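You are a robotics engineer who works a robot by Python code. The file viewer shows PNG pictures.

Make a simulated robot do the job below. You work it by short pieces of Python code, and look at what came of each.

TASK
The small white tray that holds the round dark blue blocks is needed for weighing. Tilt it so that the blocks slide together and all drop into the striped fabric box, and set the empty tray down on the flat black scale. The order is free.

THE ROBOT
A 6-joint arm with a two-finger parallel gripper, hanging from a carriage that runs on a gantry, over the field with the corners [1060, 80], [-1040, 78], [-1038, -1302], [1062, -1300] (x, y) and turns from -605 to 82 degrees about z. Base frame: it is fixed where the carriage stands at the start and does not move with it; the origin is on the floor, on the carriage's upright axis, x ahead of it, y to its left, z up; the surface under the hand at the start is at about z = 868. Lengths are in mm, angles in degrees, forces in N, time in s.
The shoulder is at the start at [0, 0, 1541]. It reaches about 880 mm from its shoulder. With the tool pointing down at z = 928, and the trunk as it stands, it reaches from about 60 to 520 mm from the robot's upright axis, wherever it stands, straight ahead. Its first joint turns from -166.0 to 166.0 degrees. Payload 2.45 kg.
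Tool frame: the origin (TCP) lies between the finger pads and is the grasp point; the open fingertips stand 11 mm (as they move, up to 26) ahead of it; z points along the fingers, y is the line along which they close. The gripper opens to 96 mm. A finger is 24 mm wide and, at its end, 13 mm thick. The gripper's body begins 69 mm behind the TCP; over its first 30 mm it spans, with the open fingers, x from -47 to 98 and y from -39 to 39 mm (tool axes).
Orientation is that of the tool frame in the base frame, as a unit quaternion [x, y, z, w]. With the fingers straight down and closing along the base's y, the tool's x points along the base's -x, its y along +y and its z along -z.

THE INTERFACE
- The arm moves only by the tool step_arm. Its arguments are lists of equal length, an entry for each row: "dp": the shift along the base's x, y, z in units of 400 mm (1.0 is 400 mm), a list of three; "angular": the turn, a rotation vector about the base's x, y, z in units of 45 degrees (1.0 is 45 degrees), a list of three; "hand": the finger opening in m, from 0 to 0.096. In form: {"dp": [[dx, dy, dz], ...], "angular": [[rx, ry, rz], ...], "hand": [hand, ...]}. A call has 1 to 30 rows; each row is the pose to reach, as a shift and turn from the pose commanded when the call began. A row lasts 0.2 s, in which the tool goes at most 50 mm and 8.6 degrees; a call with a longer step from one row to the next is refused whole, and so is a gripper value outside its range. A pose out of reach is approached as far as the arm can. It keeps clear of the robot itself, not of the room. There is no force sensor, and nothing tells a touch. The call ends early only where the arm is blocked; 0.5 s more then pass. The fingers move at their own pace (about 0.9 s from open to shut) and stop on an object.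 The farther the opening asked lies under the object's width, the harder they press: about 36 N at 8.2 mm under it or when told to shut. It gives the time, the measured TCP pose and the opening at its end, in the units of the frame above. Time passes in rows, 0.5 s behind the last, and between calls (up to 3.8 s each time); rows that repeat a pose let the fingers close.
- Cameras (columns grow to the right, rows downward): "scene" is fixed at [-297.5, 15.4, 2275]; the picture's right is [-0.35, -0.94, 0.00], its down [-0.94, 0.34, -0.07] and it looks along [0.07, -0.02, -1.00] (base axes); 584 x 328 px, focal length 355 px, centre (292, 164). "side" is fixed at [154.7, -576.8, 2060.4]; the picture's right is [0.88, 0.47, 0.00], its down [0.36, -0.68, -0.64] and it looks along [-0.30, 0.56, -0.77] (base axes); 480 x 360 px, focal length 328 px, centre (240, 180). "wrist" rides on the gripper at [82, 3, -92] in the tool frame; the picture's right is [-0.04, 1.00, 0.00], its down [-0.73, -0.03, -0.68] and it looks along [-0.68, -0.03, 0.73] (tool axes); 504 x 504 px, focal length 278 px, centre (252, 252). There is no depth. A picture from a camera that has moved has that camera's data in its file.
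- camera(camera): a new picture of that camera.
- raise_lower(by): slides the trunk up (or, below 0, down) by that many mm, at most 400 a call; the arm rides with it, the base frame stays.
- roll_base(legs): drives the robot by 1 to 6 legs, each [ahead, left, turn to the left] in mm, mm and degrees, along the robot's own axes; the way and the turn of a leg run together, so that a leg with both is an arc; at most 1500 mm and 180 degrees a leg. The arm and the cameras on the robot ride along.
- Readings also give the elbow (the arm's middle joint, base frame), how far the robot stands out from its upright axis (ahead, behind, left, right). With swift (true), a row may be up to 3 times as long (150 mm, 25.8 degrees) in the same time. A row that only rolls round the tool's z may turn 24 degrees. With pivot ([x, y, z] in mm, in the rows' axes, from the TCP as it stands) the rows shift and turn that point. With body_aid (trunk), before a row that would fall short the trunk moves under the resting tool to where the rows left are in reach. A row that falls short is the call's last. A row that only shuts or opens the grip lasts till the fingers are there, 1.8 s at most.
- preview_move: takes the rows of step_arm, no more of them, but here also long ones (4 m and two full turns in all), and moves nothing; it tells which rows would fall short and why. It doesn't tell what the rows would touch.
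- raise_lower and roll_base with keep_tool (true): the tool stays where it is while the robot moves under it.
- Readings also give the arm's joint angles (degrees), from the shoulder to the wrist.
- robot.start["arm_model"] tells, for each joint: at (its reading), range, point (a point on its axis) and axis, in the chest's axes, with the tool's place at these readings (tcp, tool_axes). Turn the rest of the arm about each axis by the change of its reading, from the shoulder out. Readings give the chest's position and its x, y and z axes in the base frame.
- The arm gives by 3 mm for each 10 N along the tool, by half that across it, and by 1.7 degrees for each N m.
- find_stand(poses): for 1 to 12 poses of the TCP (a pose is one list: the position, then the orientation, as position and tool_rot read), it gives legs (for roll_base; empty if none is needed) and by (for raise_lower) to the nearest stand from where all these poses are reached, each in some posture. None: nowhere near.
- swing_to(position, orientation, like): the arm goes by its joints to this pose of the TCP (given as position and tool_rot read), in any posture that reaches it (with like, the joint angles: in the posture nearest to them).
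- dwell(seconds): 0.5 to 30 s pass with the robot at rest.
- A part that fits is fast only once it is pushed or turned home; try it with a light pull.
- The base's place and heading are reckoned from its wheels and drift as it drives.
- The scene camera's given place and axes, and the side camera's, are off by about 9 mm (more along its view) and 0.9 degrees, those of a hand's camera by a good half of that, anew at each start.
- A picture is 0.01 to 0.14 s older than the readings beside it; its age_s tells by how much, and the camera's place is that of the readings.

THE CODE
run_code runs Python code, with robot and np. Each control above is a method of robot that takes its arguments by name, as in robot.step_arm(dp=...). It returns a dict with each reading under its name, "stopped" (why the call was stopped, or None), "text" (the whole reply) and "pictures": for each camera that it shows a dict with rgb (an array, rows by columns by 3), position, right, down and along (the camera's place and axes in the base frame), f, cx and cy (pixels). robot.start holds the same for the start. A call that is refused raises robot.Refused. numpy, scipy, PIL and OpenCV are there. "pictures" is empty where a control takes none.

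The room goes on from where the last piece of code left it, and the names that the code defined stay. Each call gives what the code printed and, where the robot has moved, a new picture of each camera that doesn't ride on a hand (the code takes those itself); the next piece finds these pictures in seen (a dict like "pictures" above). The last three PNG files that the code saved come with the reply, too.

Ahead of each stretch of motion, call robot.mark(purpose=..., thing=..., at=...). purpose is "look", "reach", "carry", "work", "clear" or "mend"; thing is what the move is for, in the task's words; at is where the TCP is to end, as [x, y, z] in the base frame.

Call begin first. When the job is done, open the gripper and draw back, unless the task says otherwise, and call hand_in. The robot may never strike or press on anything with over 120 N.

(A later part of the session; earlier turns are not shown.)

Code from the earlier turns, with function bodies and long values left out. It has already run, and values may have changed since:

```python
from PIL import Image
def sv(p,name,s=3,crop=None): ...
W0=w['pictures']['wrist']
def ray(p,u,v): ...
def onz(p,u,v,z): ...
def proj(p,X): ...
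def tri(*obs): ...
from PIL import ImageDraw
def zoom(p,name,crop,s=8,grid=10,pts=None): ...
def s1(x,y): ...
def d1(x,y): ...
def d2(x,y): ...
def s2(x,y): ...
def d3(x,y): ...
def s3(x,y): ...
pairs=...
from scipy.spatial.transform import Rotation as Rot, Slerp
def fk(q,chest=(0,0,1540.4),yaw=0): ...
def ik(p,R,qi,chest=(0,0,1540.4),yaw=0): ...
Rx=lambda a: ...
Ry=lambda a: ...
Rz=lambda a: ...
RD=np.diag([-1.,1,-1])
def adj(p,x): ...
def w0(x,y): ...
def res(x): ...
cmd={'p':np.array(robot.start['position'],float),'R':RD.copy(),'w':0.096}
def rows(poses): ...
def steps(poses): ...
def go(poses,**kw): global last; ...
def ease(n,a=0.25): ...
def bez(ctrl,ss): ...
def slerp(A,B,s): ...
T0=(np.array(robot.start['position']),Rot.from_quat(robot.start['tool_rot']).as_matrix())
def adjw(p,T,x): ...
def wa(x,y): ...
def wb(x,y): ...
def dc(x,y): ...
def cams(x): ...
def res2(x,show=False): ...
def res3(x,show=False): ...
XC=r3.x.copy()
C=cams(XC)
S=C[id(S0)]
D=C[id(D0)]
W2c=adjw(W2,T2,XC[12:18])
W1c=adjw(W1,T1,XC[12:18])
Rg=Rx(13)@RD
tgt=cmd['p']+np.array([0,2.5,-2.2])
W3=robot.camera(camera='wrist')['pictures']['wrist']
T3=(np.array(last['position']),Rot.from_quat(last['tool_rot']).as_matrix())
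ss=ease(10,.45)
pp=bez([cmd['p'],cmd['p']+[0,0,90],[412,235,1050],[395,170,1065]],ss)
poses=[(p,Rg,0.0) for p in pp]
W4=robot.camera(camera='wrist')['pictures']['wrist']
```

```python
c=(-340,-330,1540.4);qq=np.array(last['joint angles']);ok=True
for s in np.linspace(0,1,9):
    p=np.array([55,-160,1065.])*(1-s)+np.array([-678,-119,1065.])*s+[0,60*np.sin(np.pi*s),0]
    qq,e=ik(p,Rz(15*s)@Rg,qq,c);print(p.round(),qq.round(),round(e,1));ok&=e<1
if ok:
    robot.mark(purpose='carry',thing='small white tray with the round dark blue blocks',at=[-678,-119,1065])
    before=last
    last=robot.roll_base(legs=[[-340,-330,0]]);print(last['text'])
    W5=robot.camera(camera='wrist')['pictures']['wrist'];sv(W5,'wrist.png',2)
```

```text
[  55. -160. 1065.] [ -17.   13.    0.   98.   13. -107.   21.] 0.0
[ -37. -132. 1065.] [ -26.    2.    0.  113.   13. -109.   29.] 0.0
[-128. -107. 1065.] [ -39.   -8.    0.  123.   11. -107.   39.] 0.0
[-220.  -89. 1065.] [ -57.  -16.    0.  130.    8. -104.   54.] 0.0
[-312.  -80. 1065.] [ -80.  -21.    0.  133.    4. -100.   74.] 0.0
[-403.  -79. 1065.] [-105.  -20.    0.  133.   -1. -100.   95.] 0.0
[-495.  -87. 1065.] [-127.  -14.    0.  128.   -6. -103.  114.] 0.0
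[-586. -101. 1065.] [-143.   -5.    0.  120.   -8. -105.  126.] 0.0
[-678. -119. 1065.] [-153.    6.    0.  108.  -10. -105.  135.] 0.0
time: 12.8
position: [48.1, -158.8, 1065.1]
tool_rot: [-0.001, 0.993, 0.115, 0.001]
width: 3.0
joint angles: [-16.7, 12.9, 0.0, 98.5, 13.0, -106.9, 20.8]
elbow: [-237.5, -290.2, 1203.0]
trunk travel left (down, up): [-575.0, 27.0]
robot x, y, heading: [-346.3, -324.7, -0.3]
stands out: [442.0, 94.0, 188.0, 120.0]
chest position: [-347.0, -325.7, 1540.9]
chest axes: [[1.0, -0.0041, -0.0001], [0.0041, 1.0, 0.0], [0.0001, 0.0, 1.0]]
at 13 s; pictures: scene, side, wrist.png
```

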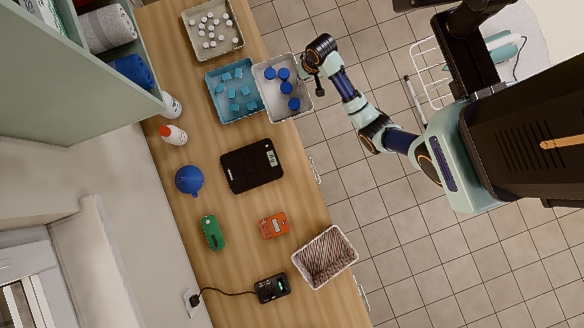

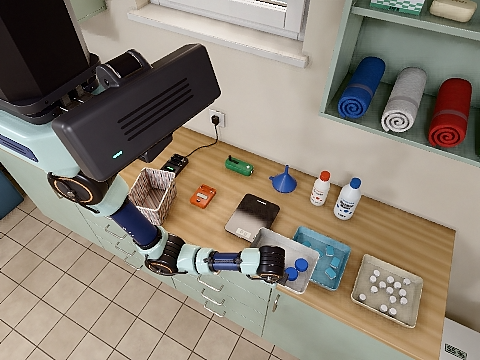

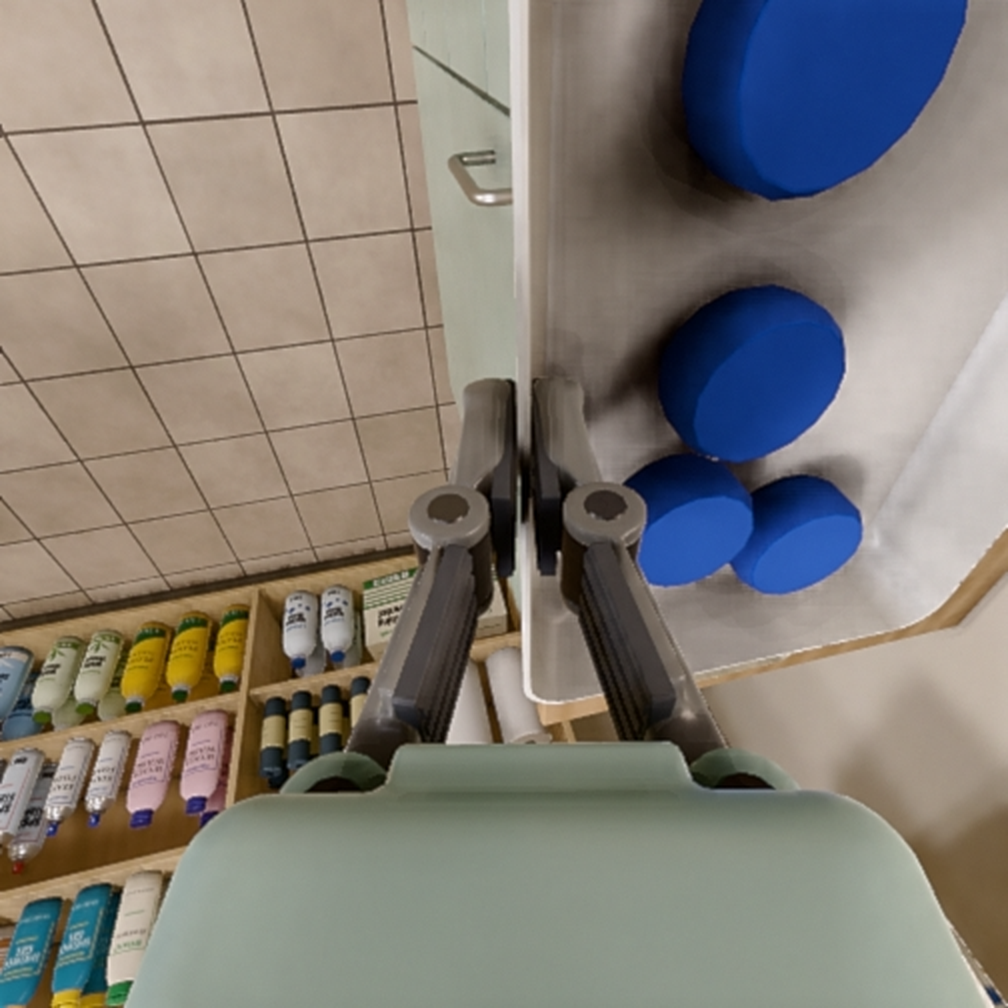

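```python
def Tnow(): return (np.array(last['position']),Rot.from_quat(last['tool_rot']).as_matrix())
cmd['p']=np.array(last['position'],float)+[1,0,0];cmd['R']=Rz(0.23)@Rg
def rrect(a,b,r,n=5):
    o=[]
    for sx,sy,a0 in((1,1,0),(-1,1,90),(-1,-1,180),(1,-1,270)):
        for t in np.radians(np.linspace(a0,a0+90,n)): o.append([sx*(a-r)+r*np.cos(t),sy*(b-r)+r*np.sin(t)])
    return np.array(o)
tc=np.array([412.5,331.7]);
rimW=np.c_[rrect(111,81,14)+tc,np.full(20,900.)];footW=np.c_[rrect(103,73,10)+tc,np.full(20,867.5)]
toT=lambda X:(X-T3[0])@T3[1]
rimT=toT(rimW);footT=toT(footW)
def inW(XT,T): return XT@T[1].T+T[0]
def ov(p,pc,name,crop,s,polys):
    im=p['rgb'][crop[1]:crop[3],crop[0]:crop[2]]
    I=Image.fromarray(im).resize((im.shape[1]*s,im.shape[0]*s),Image.BICUBIC);d=ImageDraw.Draw(I)
    for X in polys:
        uv=(proj(pc,X)-crop[:2])*s;d.line([tuple(a) for a in np.r_[uv,uv[:1]]],fill=(255,0,255),width=1)
    I.save(name)
for k in ['box1','box2','box3','box4','scalebtn','scaledisp','scFR','scFL','scBL']: print(k,tri(*[(C[id(p)],u,w) for p,u,w in pairs[k]]))
T5=Tnow()
ov(seen['scene'],S,'a.png',(235,35,345,135),9,[inW(rimT,T5)])
ov(seen['side'],D,'b.png',(235,210,335,305),9,[inW(rimT,T5)])
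zoom(seen['scene'],'c.png',(210,130,295,205),11)
S5=seen['scene'];D5=seen['side']
```

```text
box1 (array([-473. ,  -85.4,  999.8]), [1.3, 1.3])
box2 (array([-607.7, -122.4, 1001.7]), [1.6, 1.6])
box3 (array([-655. ,   65.5, 1001.8]), [0.9, 0.9])
box4 (array([-521.7,  100.9, 1004. ]), [0.9, 0.9])
scalebtn (array([-103.5,   44.8,  886.3]), [0.5, 0.5])
scaledisp (array([-158.3,   43.2,  886.3]), [0.0, 0.0])
scFR (array([-79.1,  26.6, 886.7]), [1.3, 1.3])
scFL (array([-237.1,   26.4,  883.7]), [0.5, 0.5])
scBL (array([-235.9,  230.4,  889. ]), [0.4, 0.4])
at 13 s; pictures: a.png, b.png, c.png
```

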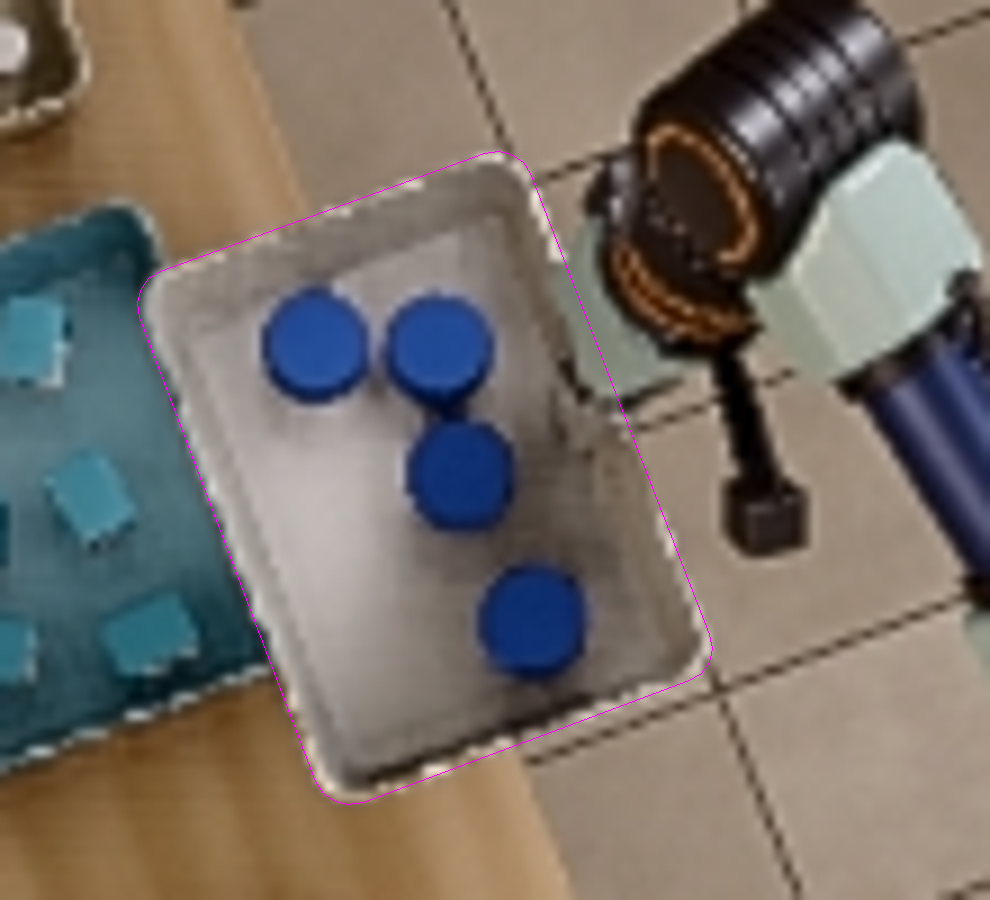

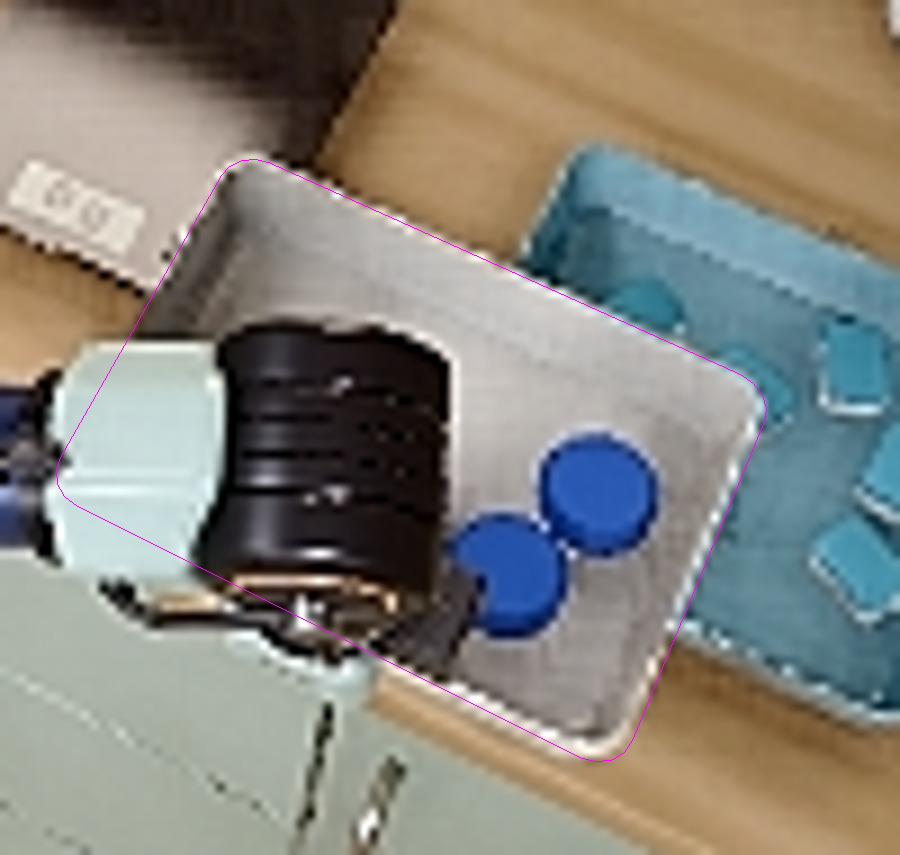

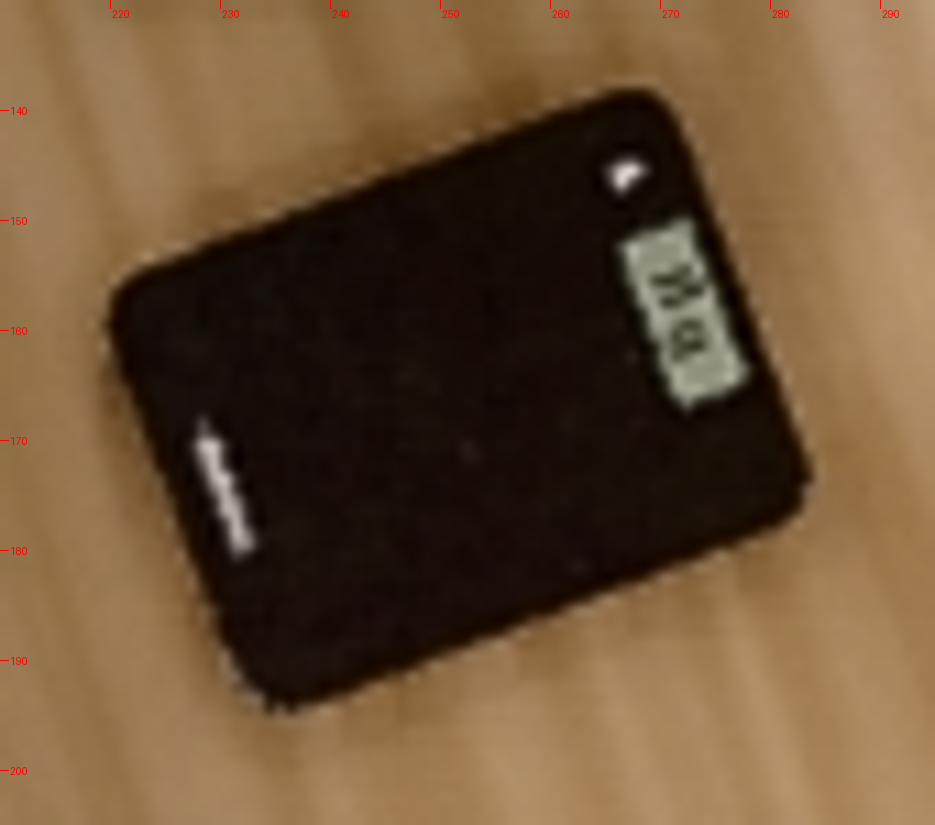

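```python
BC=np.array([-564.3,-10.3,0]);YB=Rz(15);ZR=1004
offL=np.array([106,80,0.])   # TCP -> middle of the pouring lip, tray level
def pose_lip(lip,yaw,th,roll=0):
    Rt=Rz(yaw)@Ry(th)@Rx(roll);return (lip-Rt@offL,Rt@Rg,0.0)
def lipat(u,v,z): return BC+YB@[u,v,0]+[0,0,z]
lip0=cmd['p']+Rz(.23)@offL
sl=np.r_[ease(23,.3),np.ones(7)]
th=np.r_[np.zeros(17),ease(13,.35)*58]
L=bez([lip0,[-50,-20,1065],[-400,0,1065],lipat(-35,0,1065)],sl)
L[:,2]-=np.interp(th,[0,10,58],[0,2,33])
poses=[pose_lip(l,.23+14.77*min(1,s*1.1),t) for l,s,t in zip(L,sl,th)]
boxrim=np.c_[rrect(70,96,8),np.zeros(20)]@YB.T+BC+[0,0,ZR]
def dense(X,n=12): return np.concatenate([np.linspace(a,b,n) for a,b in zip(X,np.roll(X,-1,0))])
br=dense(boxrim,30)
handT=np.array([[x,y,-z] for z in np.arange(69,270,10) for x in(-52,0,52) for y in(-48,-24,0,24,48)])
trayT=np.r_[dense(rimT,30),np.concatenate([dense(footT*k+footT.mean(0)*(1-k),30) for k in(1,.8,.6,.4,.2)])]
def clear(ps):
    o=[]
    for p,R,w in ps:
        o.append([np.linalg.norm(inW(X,(p,R))[:,None]-br[None],axis=2).min().round() for X in(trayT,handT)])
    return np.array(o).T
print(steps(poses));print(np.array([p for p,_,_ in poses]).round()[14:]);print(th.round());print(clear(poses))
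pv=robot.preview_move(**rows(poses));print(pv['text'])
```

```text
(np.float64(40.59890079045981), np.float64(5.983552968206649))
[[-455. -112. 1065.]
 [-495. -113. 1065.]
 [-536. -115. 1065.]
 [-574. -117. 1067.]
 [-608. -119. 1072.]
 [-637. -120. 1079.]
 [-658. -122. 1086.]
 [-669. -122. 1093.]
 [-669. -121. 1099.]
 [-664. -120. 1105.]
 [-658. -118. 1110.]
 [-651. -116. 1115.]
 [-644. -114. 1118.]
 [-638. -113. 1120.]
 [-633. -112. 1122.]
 [-632. -111. 1122.]]
[ 0.  0.  0.  0.  0.  0.  0.  0.  0.  0.  0.  0.  0.  0.  0.  0.  0.  1.
  4.  9. 14. 20. 26. 32. 38. 44. 50. 54. 57. 58.]
[[407. 393. 371. 343. 308. 270. 231. 192. 151. 111.  72.  39.  29.  29.
   29.  29.  29.  29.  31.  34.  35.  31.  27.  25.  23.  21.  20.  19.
   18.  18.]
 [489. 476. 455. 427. 394. 358. 321. 285. 250. 217. 188. 163. 145. 137.
  135. 133. 131. 131. 131. 132. 132. 131. 130. 128. 125. 121. 117. 113.
  110. 109.]]
every row is in reach
at 13 s; pictures: scene, side
```

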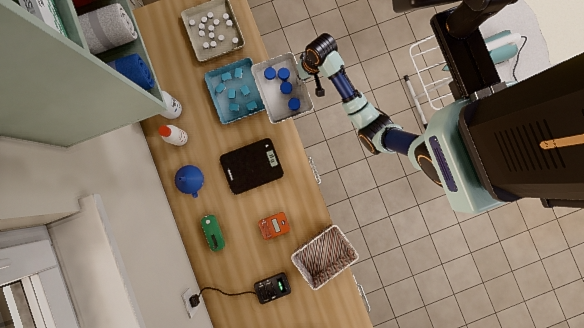

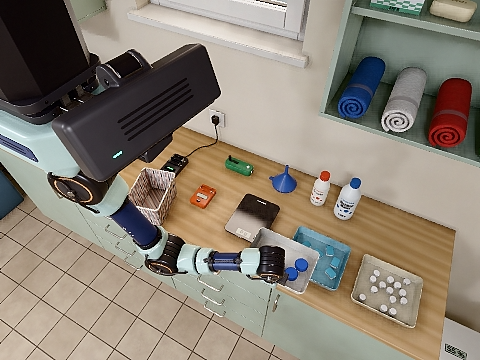

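```python
bl=onz(D,83,162,868);print('left bottle',bl.round())
assert bl[0]<-920
sl=ease(22,.25)
L=bez([lip0,[-50,-20,1065],[-400,0,1065],lipat(-35,0,1060)],sl)
th=np.r_[np.zeros(16),ease(6,.5)*12]
pA=[pose_lip(l,.23+14.77*min(1,s*1.1),t) for l,s,t in zip(L,sl,th)]
print(steps(pA),clear(pA)[0].min())
robot.mark(purpose='carry',thing='small white tray with the round dark blue blocks',at=pA[-1][0].round().tolist())
go(pA)
if last['stopped'] is None and np.linalg.norm(np.array(last['position'])-cmd['p'])<5:
    th=12+46*ease(10,.3)
    pB=[pose_lip(lipat(-35,0,np.interp(t,[12,58],[1060,1032])),15,t) for t in th]
    print(steps(pB),clear(pB)[0].min())
    robot.mark(purpose='work',thing='tilt the small white tray so that the blocks slide together and drop into the striped fabric box',at=pB[-1][0].round().tolist())
    go(pB)
W6=robot.camera(camera='wrist')['pictures']['wrist'];sv(W6,'wrist.png',2);T6=Tnow()
```

```text
left bottle [-1051.    34.   868.]
(np.float64(40.56130717084271), np.float64(3.0228310631143747)) 27.0
stopped None pos [-679.3, -124.1, 1080.1] err [-1.7 -0.6 -1.9] rot err [ 0.25 -0.39 -0.11] w 3.0 q [-149.7, -0.5, 0.0, 117.3, -1.1, -99.4, 135.6] chest [-347.1, -326.0, 1540.9]
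(np.float64(8.658322954658646), np.float64(5.882566238707632)) 18.0
stopped None pos [-632.4, -111.7, 1121.3] err [-0.7 -0.5 -0.6] rot err [-0.34 -0.31 -0.35] w 3.1 q [-114.8, -17.2, 0.0, 122.4, 52.2, -77.8, 108.9] chest [-347.1, -326.0, 1540.9]
at 20 s; pictures: scene, side, wrist.png
```

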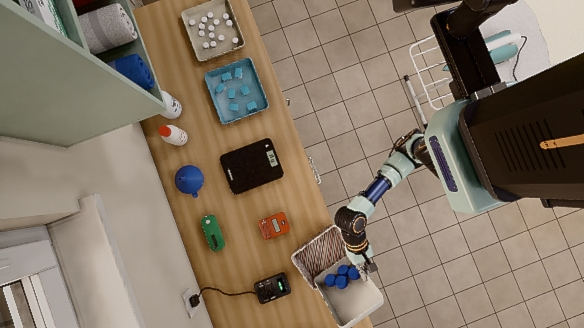

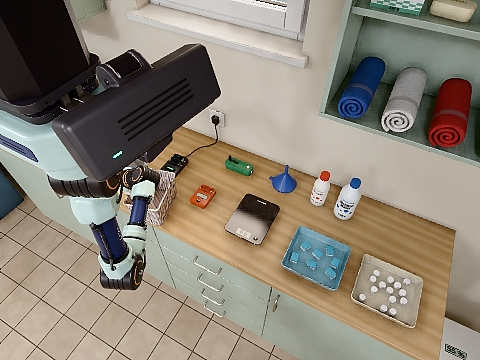

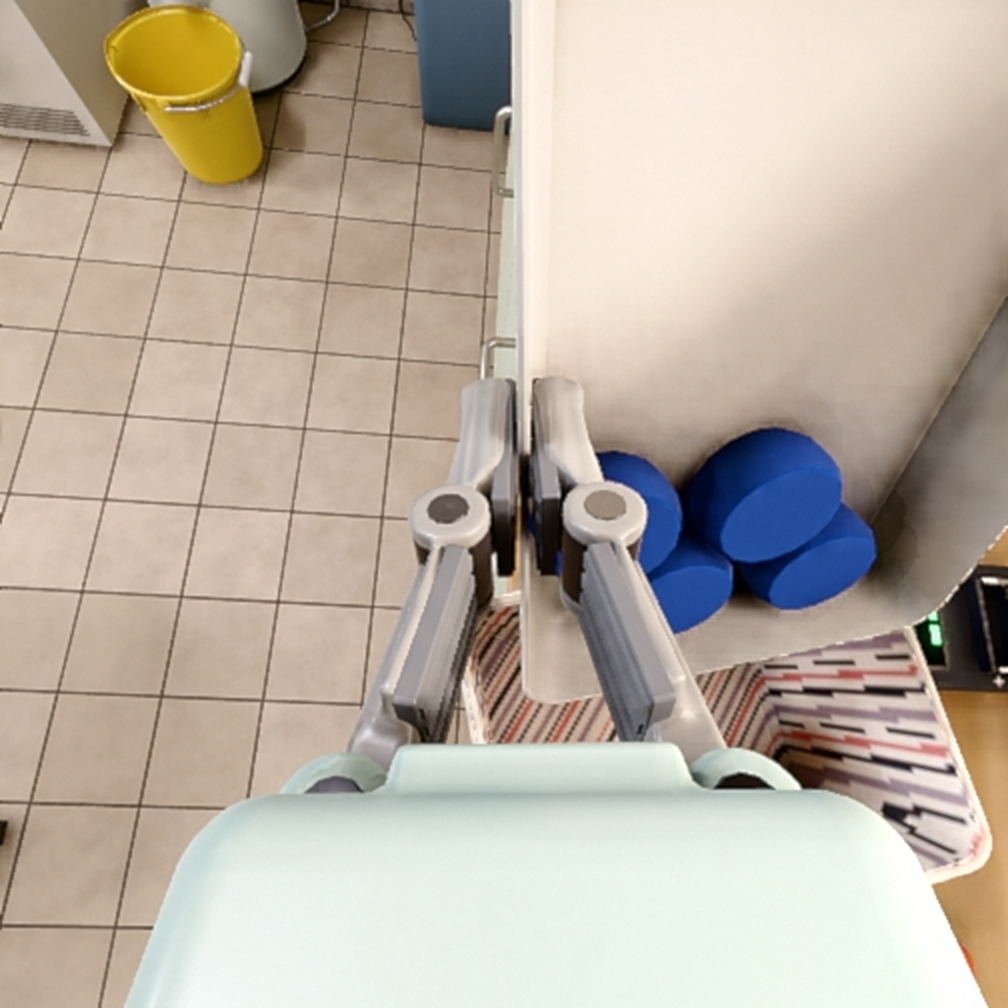

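```python
W6c=adjw(W6,T6,XC[12:18])
ov(W6,W6c,'a.png',(180,200,504,480),4,[boxrim,inW(rimT,T6)[[0,1,2,3,4,15,16,17,18,19]]])
ov(seen['scene'],S,'b.png',(280,200,400,328),7,[boxrim,inW(rimT,T6)])
for uv in [(478,598),(990,850),(915,628),(472,735)]: print(uv,(YB.T@(onz(W6c,uv[0]/2,uv[1]/2,ZR)-BC)).round())
th=58+54*ease(16,.25)
pC=[pose_lip(lipat(np.interp(t,[58,90,112],[-35,-33,-30]),-4*min(1,(t-58)/15),np.interp(t,[58,75,90,112],[1032,1022,1016,1016])),15,t) for t in th]
print(steps(pC),clear(pC))
```

```text
(478, 598) [ -79.  -88. 1004.]
(990, 850) [  61.   91. 1004.]
(915, 628) [ -26.   96. 1004.]
(472, 735) [ -28. -101. 1004.]
(np.float64(8.18876223456974), np.float64(4.124355744366476)) [[ 18.  18.  18.  18.  18.  18.  19.  20.  21.  22.  22.  22.  22.  22.
   22.  21.]
 [108. 106. 102.  97.  91.  85.  80.  74.  67.  60.  53.  46.  39.  33.
   29.  28.]]
at 20 s; pictures: a.png, b.png
```

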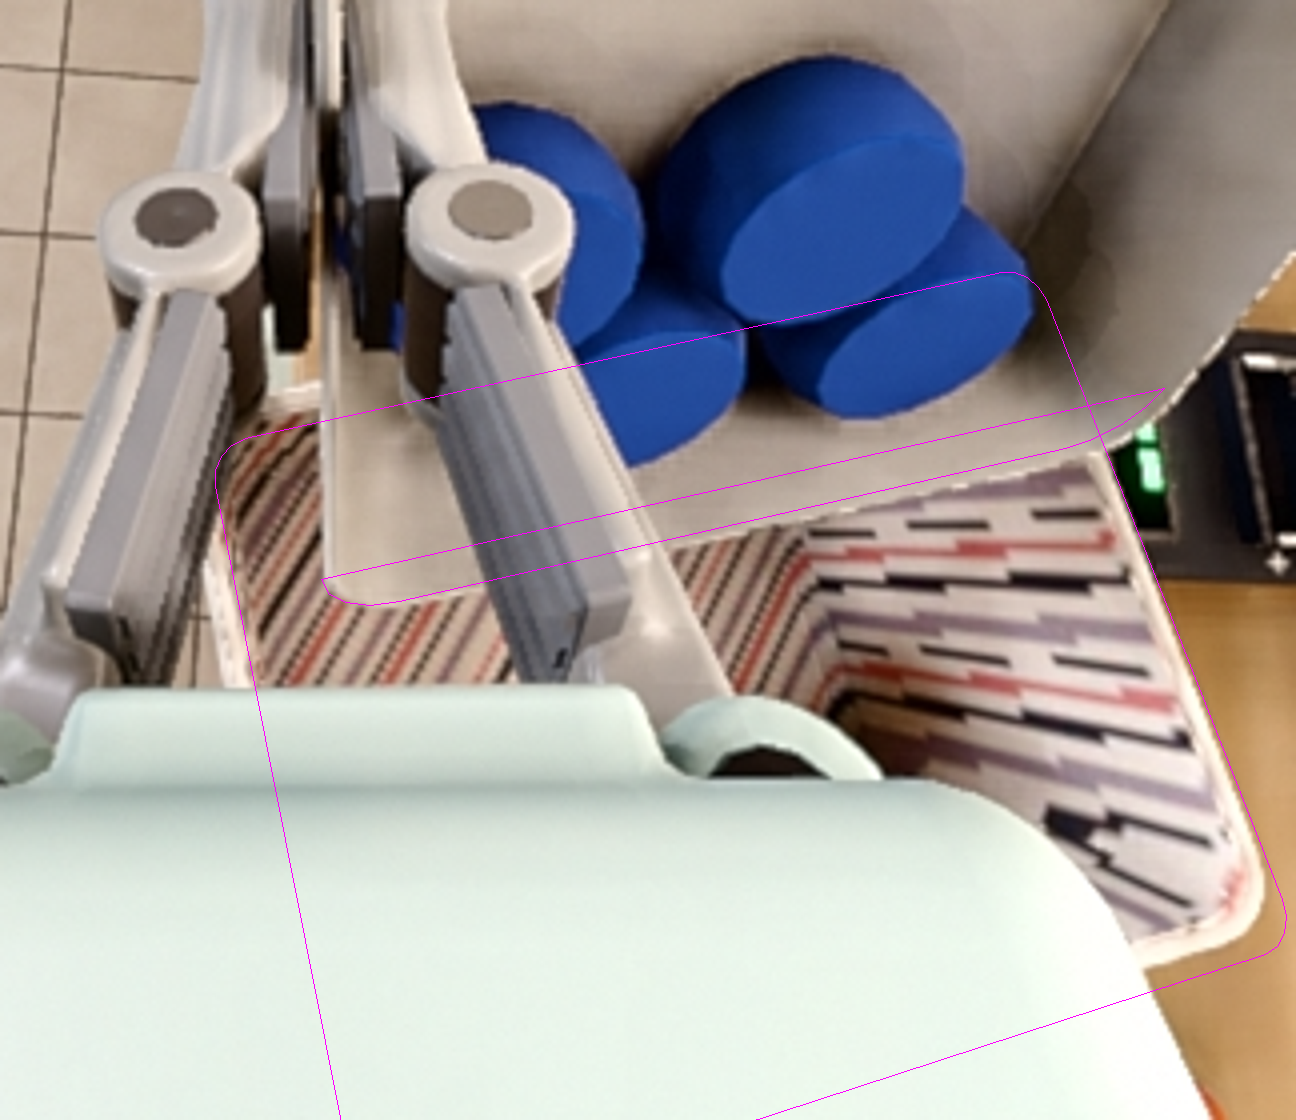

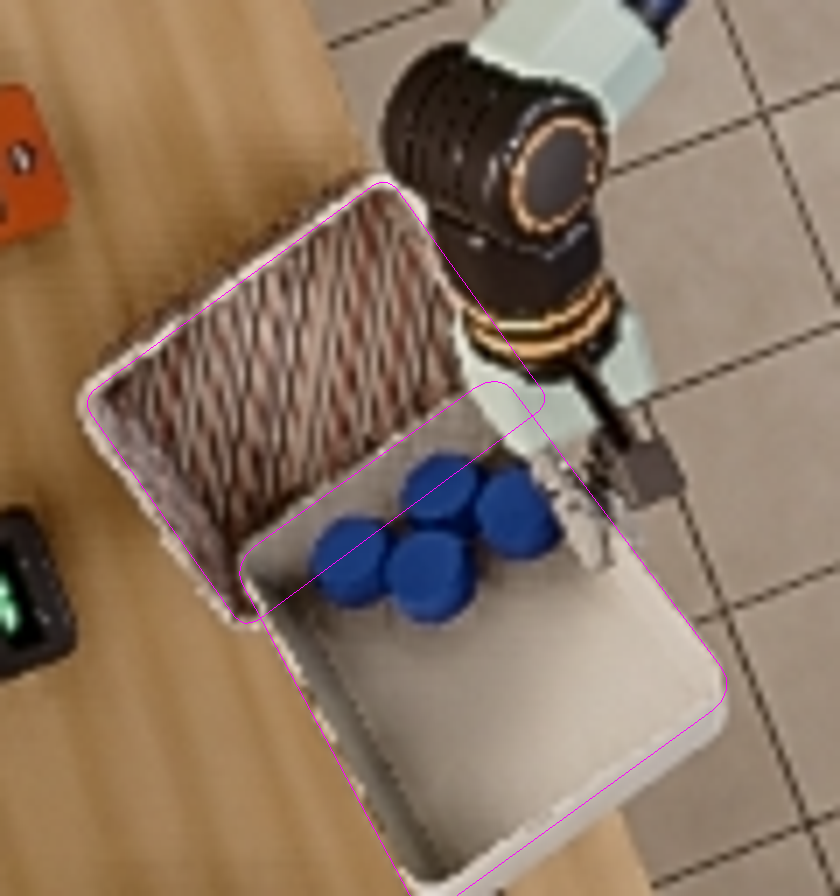

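```python
pC=[pose_lip(lipat(np.interp(t,[58,90,112],[-35,-37,-35]),3*min(1,(t-58)/15),np.interp(t,[58,75,90,112],[1032,1023,1017,1018])),15,t) for t in th]
print(steps(pC),clear(pC).min(1))
pv=robot.preview_move(**rows(pC));print(pv['text'])
assert 'every row is in reach' in pv['text']
robot.mark(purpose='work',thing='tilt the small white tray so that the blocks slide together and drop into the striped fabric box',at=pC[-1][0].round().tolist())
go(pC)
W7=robot.camera(camera='wrist')['pictures']['wrist'];sv(W7,'wrist.png',2);T7=Tnow()
zoom(robot.camera(camera='scene')['pictures']['scene'],'b.png',(270,190,400,328),7)
```

```text
(np.float64(7.987599804711299), np.float64(4.124355744366476)) [18. 28.]
every row is in reach
stopped None pos [-539.9, -83.5, 1116.2] err [-0.1 -0.  -0.1] rot err [ 0.01 -0.31 -0.09] w 3.1 q [-87.2, -9.5, 0.0, 77.1, 108.2, -101.3, 75.5] chest [-347.1, -326.0, 1540.9]
at 24 s; pictures: scene, side, wrist.png, b.png
```

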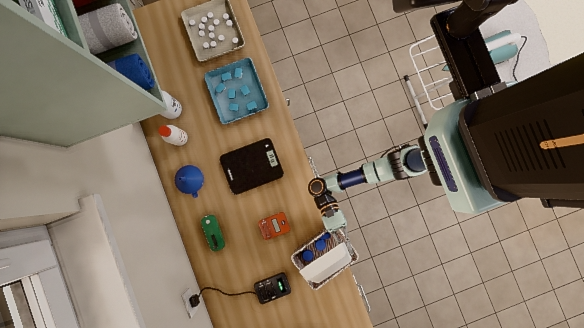

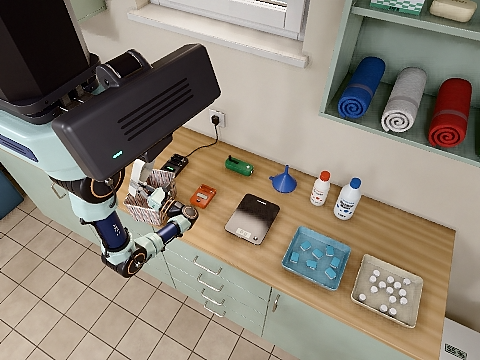

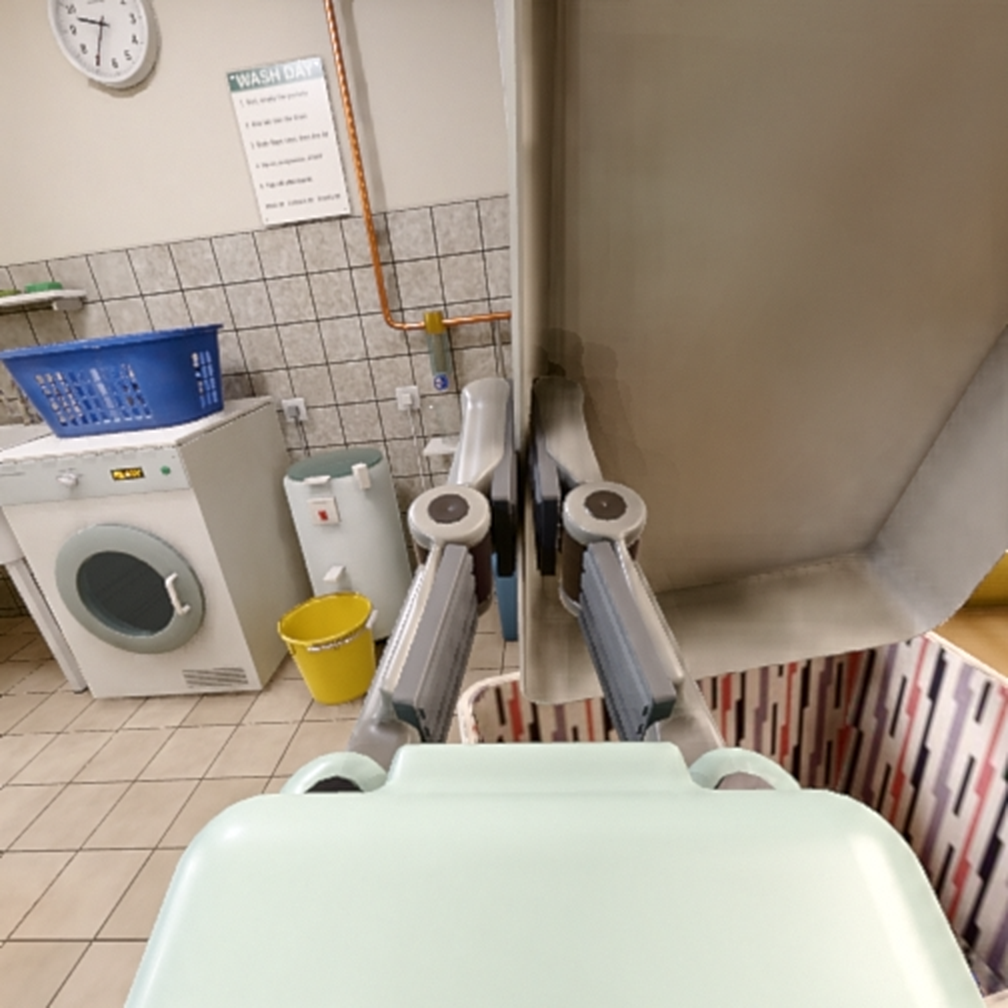

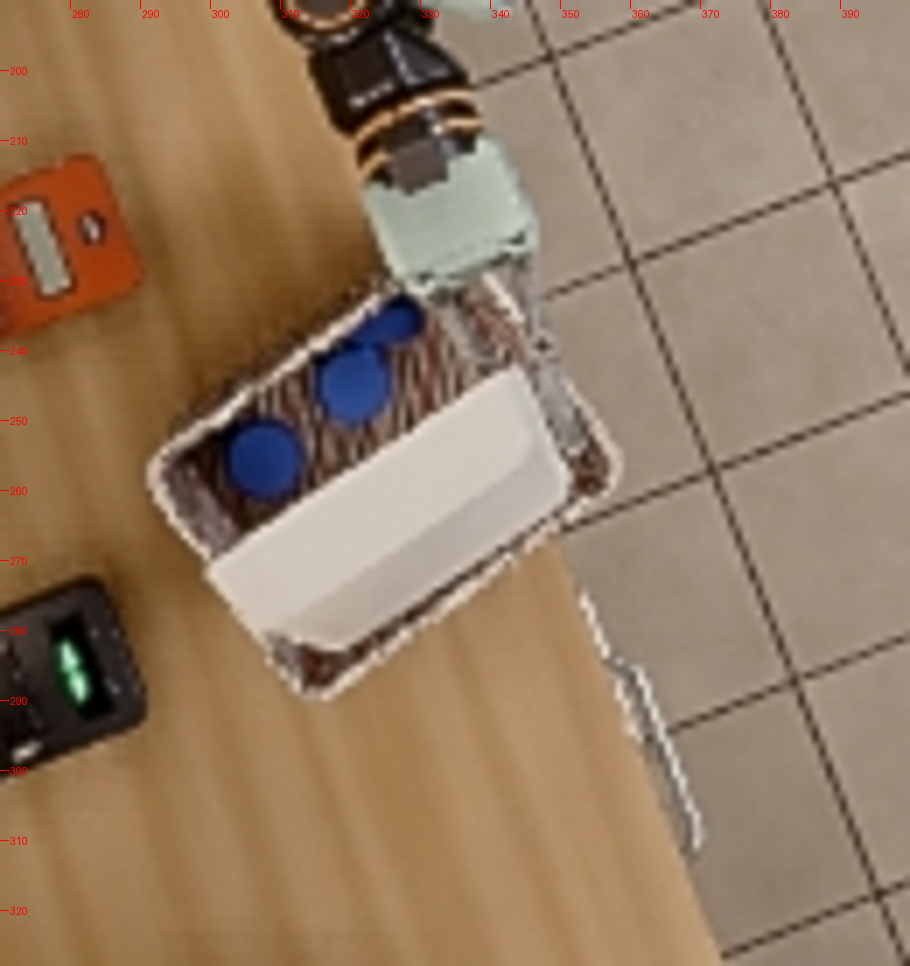

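```python
W0c=adjw(W0,T0,XC[12:18])
def sc(x,y): return (210+x/11,130+y/11)
for z in (882,886,890):
    print(z,'wrist left',onz(W0c,40/2,347/2,z).round(1),'back',onz(W0c,232/2,420/2,z).round(1),'| scene left',onz(S,*sc(540,612),z).round(1),'back',onz(S,*sc(195,560),z).round(1),'right',onz(S,*sc(380,175),z).round(1),'front',onz(S,*sc(745,285),z).round(1),'| side back',onz(D,*d2(1240,390)[1:],z).round(1))
PT=np.array([-153,63.5,921.])
n=27
ss=ease(n,.33)
pp=bez([cmd['p'],cmd['p']+[40,8,50],[-200,40,1170],[-153,63.5,1060],[-153,63.5,1000],PT],ss)
sr=np.r_[ease(20,.25),np.ones(n-20)]
pD=[(p,Rz(15*(1-s))@Ry(112*(1-s))@Rg,0.0) for p,s in zip(pp,sr)]
print(steps(pD));print(clear(pD));print(pp.round());print([round(inW(trayT,(p,R))[:,2].min()) for p,R,_ in pD])
qq=np.array(last['joint angles'])
for p,R,_ in pD[::2]:
    qq,e=ik(p,R,qq,(-347.1,-326,1540.9),.23);print(qq.round(),round(e,1))
pv=robot.preview_move(**rows(pD));print(pv['text'])
```

```text
882 wrist left [-243.5  178.5  882. ] back [-205.1  244.4  882. ] | scene left [-239.3  129.4  882. ] back [-178.  238.  882.] right [-71.8 128.2 882. ] front [-155.6   19.5  882. ] | side back [-156.7  247.   882. ]
886 wrist left [-245.4  182.2  886. ] back [-207.7  246.9  886. ] | scene left [-239.4  129.   886. ] back [-178.3  237.4  886. ] right [-72.4 127.9 886. ] front [-156.    19.5  886. ] | side back [-155.6  244.2  886. ]
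890 wrist left [-247.3  185.9  890. ] back [-210.4  249.3  890. ] | scene left [-239.6  128.7  890. ] back [-178.7  236.8  890. ] right [-73.1 127.6 890. ] front [-156.4   19.5  890. ] | side back [-154.6  241.5  890. ]
(np.float64(26.824567804938546), np.float64(6.904404688973889))
[[ 25.  27.  29.  32.  28.  36.  44.  73. 107. 137. 160. 174. 179. 176.
  176. 180. 191. 205. 216. 225. 232. 237. 241. 245. 248. 250. 251.]
 [ 32.  43.  58.  74.  96. 120. 146. 171. 197. 222. 244. 258. 262. 265.
  267. 268. 269. 271. 274. 277. 279. 280. 280. 279. 279. 278. 278.]]
[[-538.  -83. 1118.]
 [-533.  -82. 1122.]
 [-523.  -79. 1128.]
 [-509.  -74. 1133.]
 [-492.  -68. 1138.]
 [-471.  -61. 1141.]
 [-448.  -53. 1143.]
 [-424.  -44. 1144.]
 [-399.  -34. 1144.]
 [-374.  -25. 1142.]
 [-349.  -15. 1138.]
 [-325.   -6. 1134.]
 [-300.    4. 1127.]
 [-276.   13. 1119.]
 [-253.   22. 1109.]
 [-231.   31. 1097.]
 [-210.   39. 1082.]
 [-192.   47. 1065.]
 [-176.   53. 1044.]
 [-165.   58. 1021.]
 [-158.   61.  998.]
 [-155.   63.  976.]
 [-153.   63.  957.]
 [-153.   63.  942.]
 [-153.   63.  930.]
 [-153.   63.  923.]
 [-153.   64.  921.]]
[1018, 1021, 1024, 1028, 1031, 1036, 1040, 1041, 1042, 1043, 1043, 1044, 1045, 1044, 1043, 1041, 1036, 1026, 1010, 989, 966, 944, 925, 909, 898, 891, 889]
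[ -86.  -10.    0.   78.  108. -102.   76.] 0.0
[ -81.  -11.    0.   88.  100. -102.   81.] 0.0
[ -73.  -12.    0.   99.   89. -106.   87.] 0.0
[ -66.   -9.    0.  108.   79. -112.   91.] 0.0
[ -62.   -6.    0.  113.   68. -115.   90.] 9.1
[ -61.   -3.    0.  115.   56. -115.   86.] 23.5
[ -60.    1.    0.  115.   42. -115.   79.] 24.2
[ -60.    4.    0.  114.   28. -115.   73.] 8.2
[ -61.    6.    0.  111.   15. -109.   67.] 0.0
[-62.   6.   0. 103.   7. -98.  64.] 0.0
[-61.   7.   0.  93.   6. -89.  61.] 0.0
[-60.   8.   0.  85.   6. -81.  60.] 0.0
[-60.   9.   0.  79.   7. -76.  59.] 0.0
[-60.   9.   0.  77.   7. -74.  59.] 0.0
would fall short: row 9, 10, 11, 12, 13, 14, 15, 16, 17, 18, 19 (row 9: joint 5 at its end (1 is at the shoulder); short by 14.0 mm and 3.0 degrees; another posture of the arm reaches the last pose; with body_aid the robot looks for a place from which the rows are in reach)
at 24 s; pictures: scene, side
```

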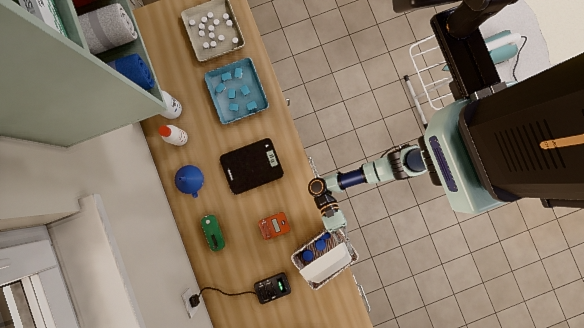

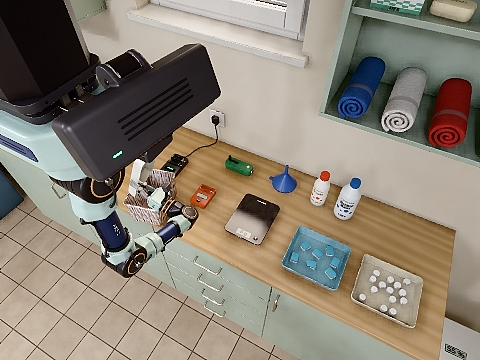

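```python
PT=np.array([-151,66.3,930.])
def plan(n,nr,ctrl,a=.35,yawp=1):
    ss=ease(n,a);pp=bez([cmd['p']]+ctrl+[PT],ss)
    sr=np.r_[ease(nr,.2),np.ones(n-nr)]
    return [(p,Rz(15*(1-min(1,s2*1.15)**yawp))@Ry(112*(1-s))@Rg,0.0) for p,s,s2 in zip(pp,sr,ss)]
def chk(pD):
    qq=np.array(last['joint angles']);Q=[]
    for p,R,_ in pD:
        qq,e=ik(p,R,qq,(-347.1,-326,1540.9),.23);Q.append(np.r_[qq,e])
    Q=np.array(Q);return Q[:,5].min().round(1),Q[:,7].max().round(1),clear(pD).min(1),np.round(steps(pD),1)
for ctrl in ([cmd['p']+[40,8,25],[-300,-10,1090],[-151,66.3,1030],[-151,66.3,990]],
             [cmd['p']+[40,8,35],[-300,-10,1080],[-151,60,1020],[-151,66.3,980]],
             [cmd['p']+[30,0,40],[-330,-40,1070],[-151,50,1020],[-151,66.3,980]]):
    for n,nr in((25,17),(24,18)):
        print(n,nr,chk(plan(n,nr,ctrl,yawp=2)))
```

```text
25 17 (np.float64(-115.0), np.float64(9.0), array([12., 33.]), array([26.6,  7.8]))
24 18 (np.float64(-115.0), np.float64(13.6), array([12., 32.]), array([27.7,  7.4]))
25 17 (np.float64(-115.0), np.float64(7.7), array([14., 33.]), array([26.4,  7.8]))
24 18 (np.float64(-115.0), np.float64(12.1), array([14., 33.]), array([27.5,  7.4]))
25 17 (np.float64(-115.0), np.float64(6.8), array([12., 33.]), array([26.3,  7.8]))
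24 18 (np.float64(-115.0), np.float64(11.7), array([12., 33.]), array([27.4,  7.4]))
at 24 s; pictures: none, as the robot has not moved
```

```python
def plan(n,nr,ctrl,a=.4,ny=9):
    ss=ease(n,a);pp=bez([cmd['p']]+ctrl+[PT],ss)
    sr=np.r_[ease(nr,.2),np.ones(n-nr)];sy=np.r_[ease(ny,.4),np.ones(n-ny)]
    return [(p,Rz(15*(1-s2))@Ry(112*(1-s))@Rg,0.0) for p,s,s2 in zip(pp,sr,sy)]
CT=([cmd['p']+[30,8,60],[-330,-10,1090],[-151,66.3,1010],[-151,66.3,980]],
    [cmd['p']+[50,15,60],[-330,10,1060],[-151,66.3,1000],[-151,66.3,975]],
    [cmd['p']+[40,10,70],[-340,0,1040],[-151,66.3,1000],[-151,66.3,975]])
for ctrl in CT:
    for n,nr,a in((25,17,.4),(25,17,.5),(24,18,.4)):
        print(n,nr,a,chk(plan(n,nr,ctrl,a)))
```

```text
25 17 0.4 (np.float64(-109.6), np.float64(0.0), array([24., 33.]), array([28.1,  8.1]))
25 17 0.5 (np.float64(-109.4), np.float64(0.0), array([24., 33.]), array([31.3,  8.1]))
24 18 0.4 (np.float64(-110.4), np.float64(0.0), array([24., 33.]), array([29.3,  7.6]))
25 17 0.4 (np.float64(-107.7), np.float64(0.0), array([21., 33.]), array([27.7,  8.1]))
25 17 0.5 (np.float64(-107.5), np.float64(0.0), array([22., 33.]), array([30.8,  8.1]))
24 18 0.4 (np.float64(-108.5), np.float64(0.0), array([20., 33.]), array([28.8,  7.6]))
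25 17 0.4 (np.float64(-106.7), np.float64(0.0), array([21., 33.]), array([27.6,  8.1]))
25 17 0.5 (np.float64(-106.6), np.float64(0.0), array([22., 33.]), array([30.8,  8.1]))
24 18 0.4 (np.float64(-107.6), np.float64(0.0), array([20., 33.]), array([28.8,  7.6]))
at 24 s; pictures: none, as the robot has not moved
```

```python
pD=plan(24,18,CT[0],.4)
zs=[round(inW(trayT,(p,R))[:,2].min()) for p,R,_ in pD];print(zs)
pv=robot.preview_move(**rows(pD));print(pv['text'])
assert 'every row is in reach' in pv['text'] and min(zs[:18])>930
robot.mark(purpose='carry',thing='empty small white tray onto the flat black scale',at=[-151,66.3,920])
go(pD)
W8=robot.camera(camera='wrist')['pictures']['wrist'];sv(W8,'wrist.png',2);T8=Tnow()
S8=robot.camera(camera='scene')['pictures']['scene']
zoom(S8,'b.png',(200,115,380,300),6)
```

```text
[1018, 1021, 1025, 1027, 1028, 1027, 1023, 1017, 1011, 1006, 1001, 997, 994, 992, 989, 986, 979, 966, 950, 934, 919, 907, 900, 898]
every row is in reach
stopped None pos [-152.3, 65.3, 929.7] err [-1.3 -1.  -0.3] rot err [ 0.21  0.17 -0.44] w 2.7 q [-60.4, 8.9, 0.0, 78.4, 6.7, -76.1, 59.7] chest [-347.2, -325.9, 1540.9]
at 29 s; pictures: scene, side, wrist.png, b.png
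```

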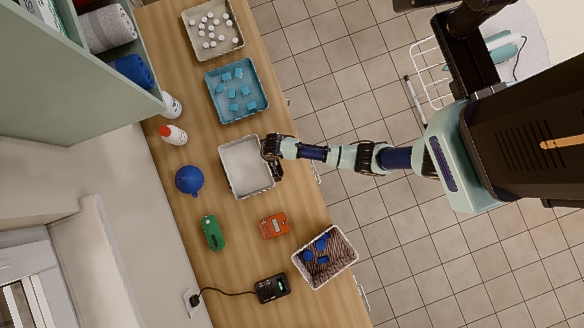

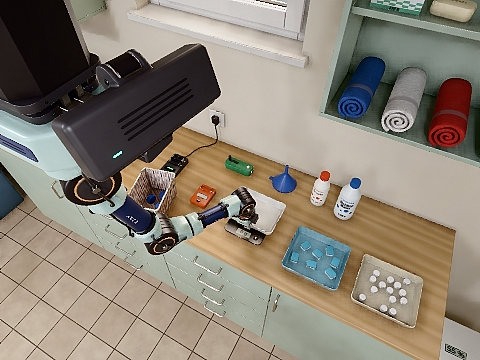

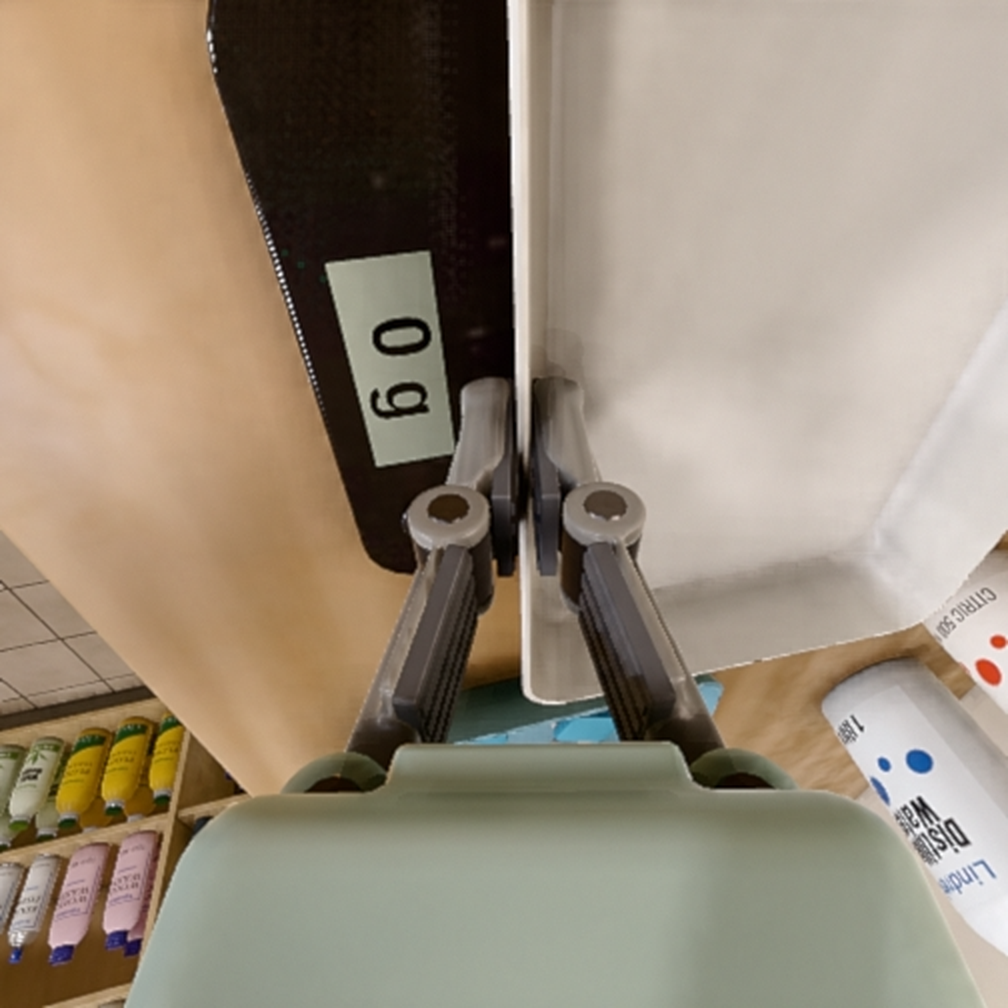

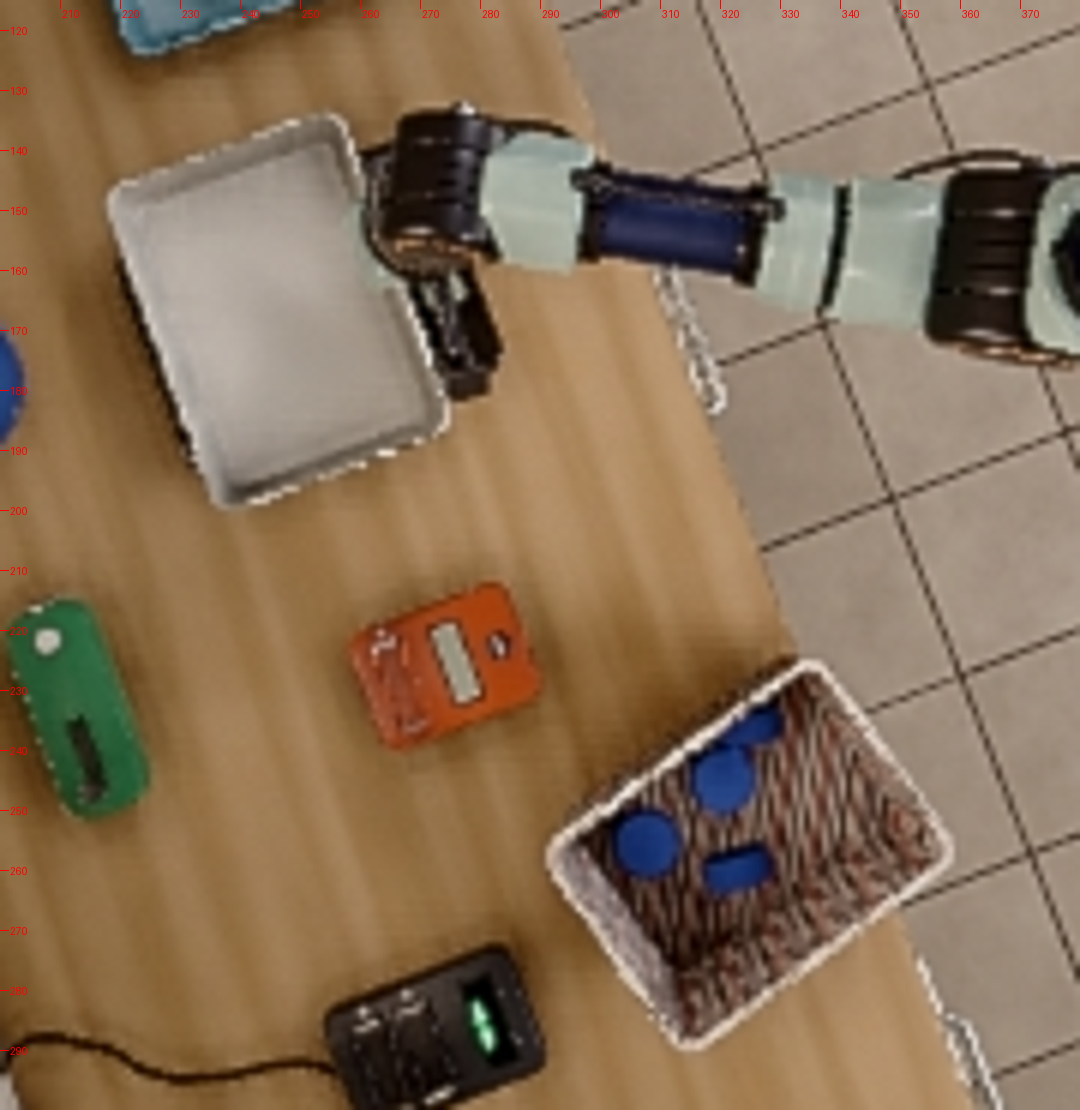

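```python
W8c=adjw(W8,T8,XC[12:18])
wc=[(326,264),(430,251),(375,467),(454,456)];scn=[(750,380),(682,409),(692,215),(618,241)]
for a,b in zip(wc,scn): print(tri((W8c,a[0]/2,a[1]/2),(S,*sc(*b))))
for z in (880,884,888,892):
    X=[onz(W8c,a[0]/2,a[1]/2,z) for a in wc];Y=[onz(S,*sc(*b),z) for b in scn]
    print(z,np.mean(X,0).round(1),np.mean(Y,0).round(1),np.linalg.norm(X[2]-X[0]).round(1),np.linalg.norm(Y[2]-Y[0]).round(1),'front',onz(W8c,283/2,290/2,z).round(1),'right',onz(W8c,405/2,574/2,z).round(1))
ov(S8,S,'a.png',(205,120,300,210),9,[inW(rimT,T8)])
```

```text
(array([-187.6,   31.8,  883.2]), [2.0, 2.0])
(array([-190.4,   56.6,  894.2]), [0.6, 0.6])
(array([-124.7,   30.6,  880.8]), [2.2, 2.2])
(array([-124.7,   57. ,  882.7]), [0.5, 0.5])
880 [-154.5   45.5  880. ] [-156.7   42.9  880. ] 62.1 63.1 front [-181.1   22.   880. ] right [-71.6  33.5 880. ]
884 [-156.7   45.5  884. ] [-157.    42.8  884. ] 60.4 63.0 front [-182.6   22.6  884. ] right [-76.1  33.9 884. ]
888 [-158.9   45.5  888. ] [-157.4   42.7  888. ] 58.6 62.8 front [-184.    23.3  888. ] right [-80.6  34.2 888. ]
892 [-161.1   45.5  892. ] [-157.8   42.6  892. ] 56.9 62.6 front [-185.4   23.9  892. ] right [-85.1  34.5 892. ]
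at 29 s; pictures: a.png
```

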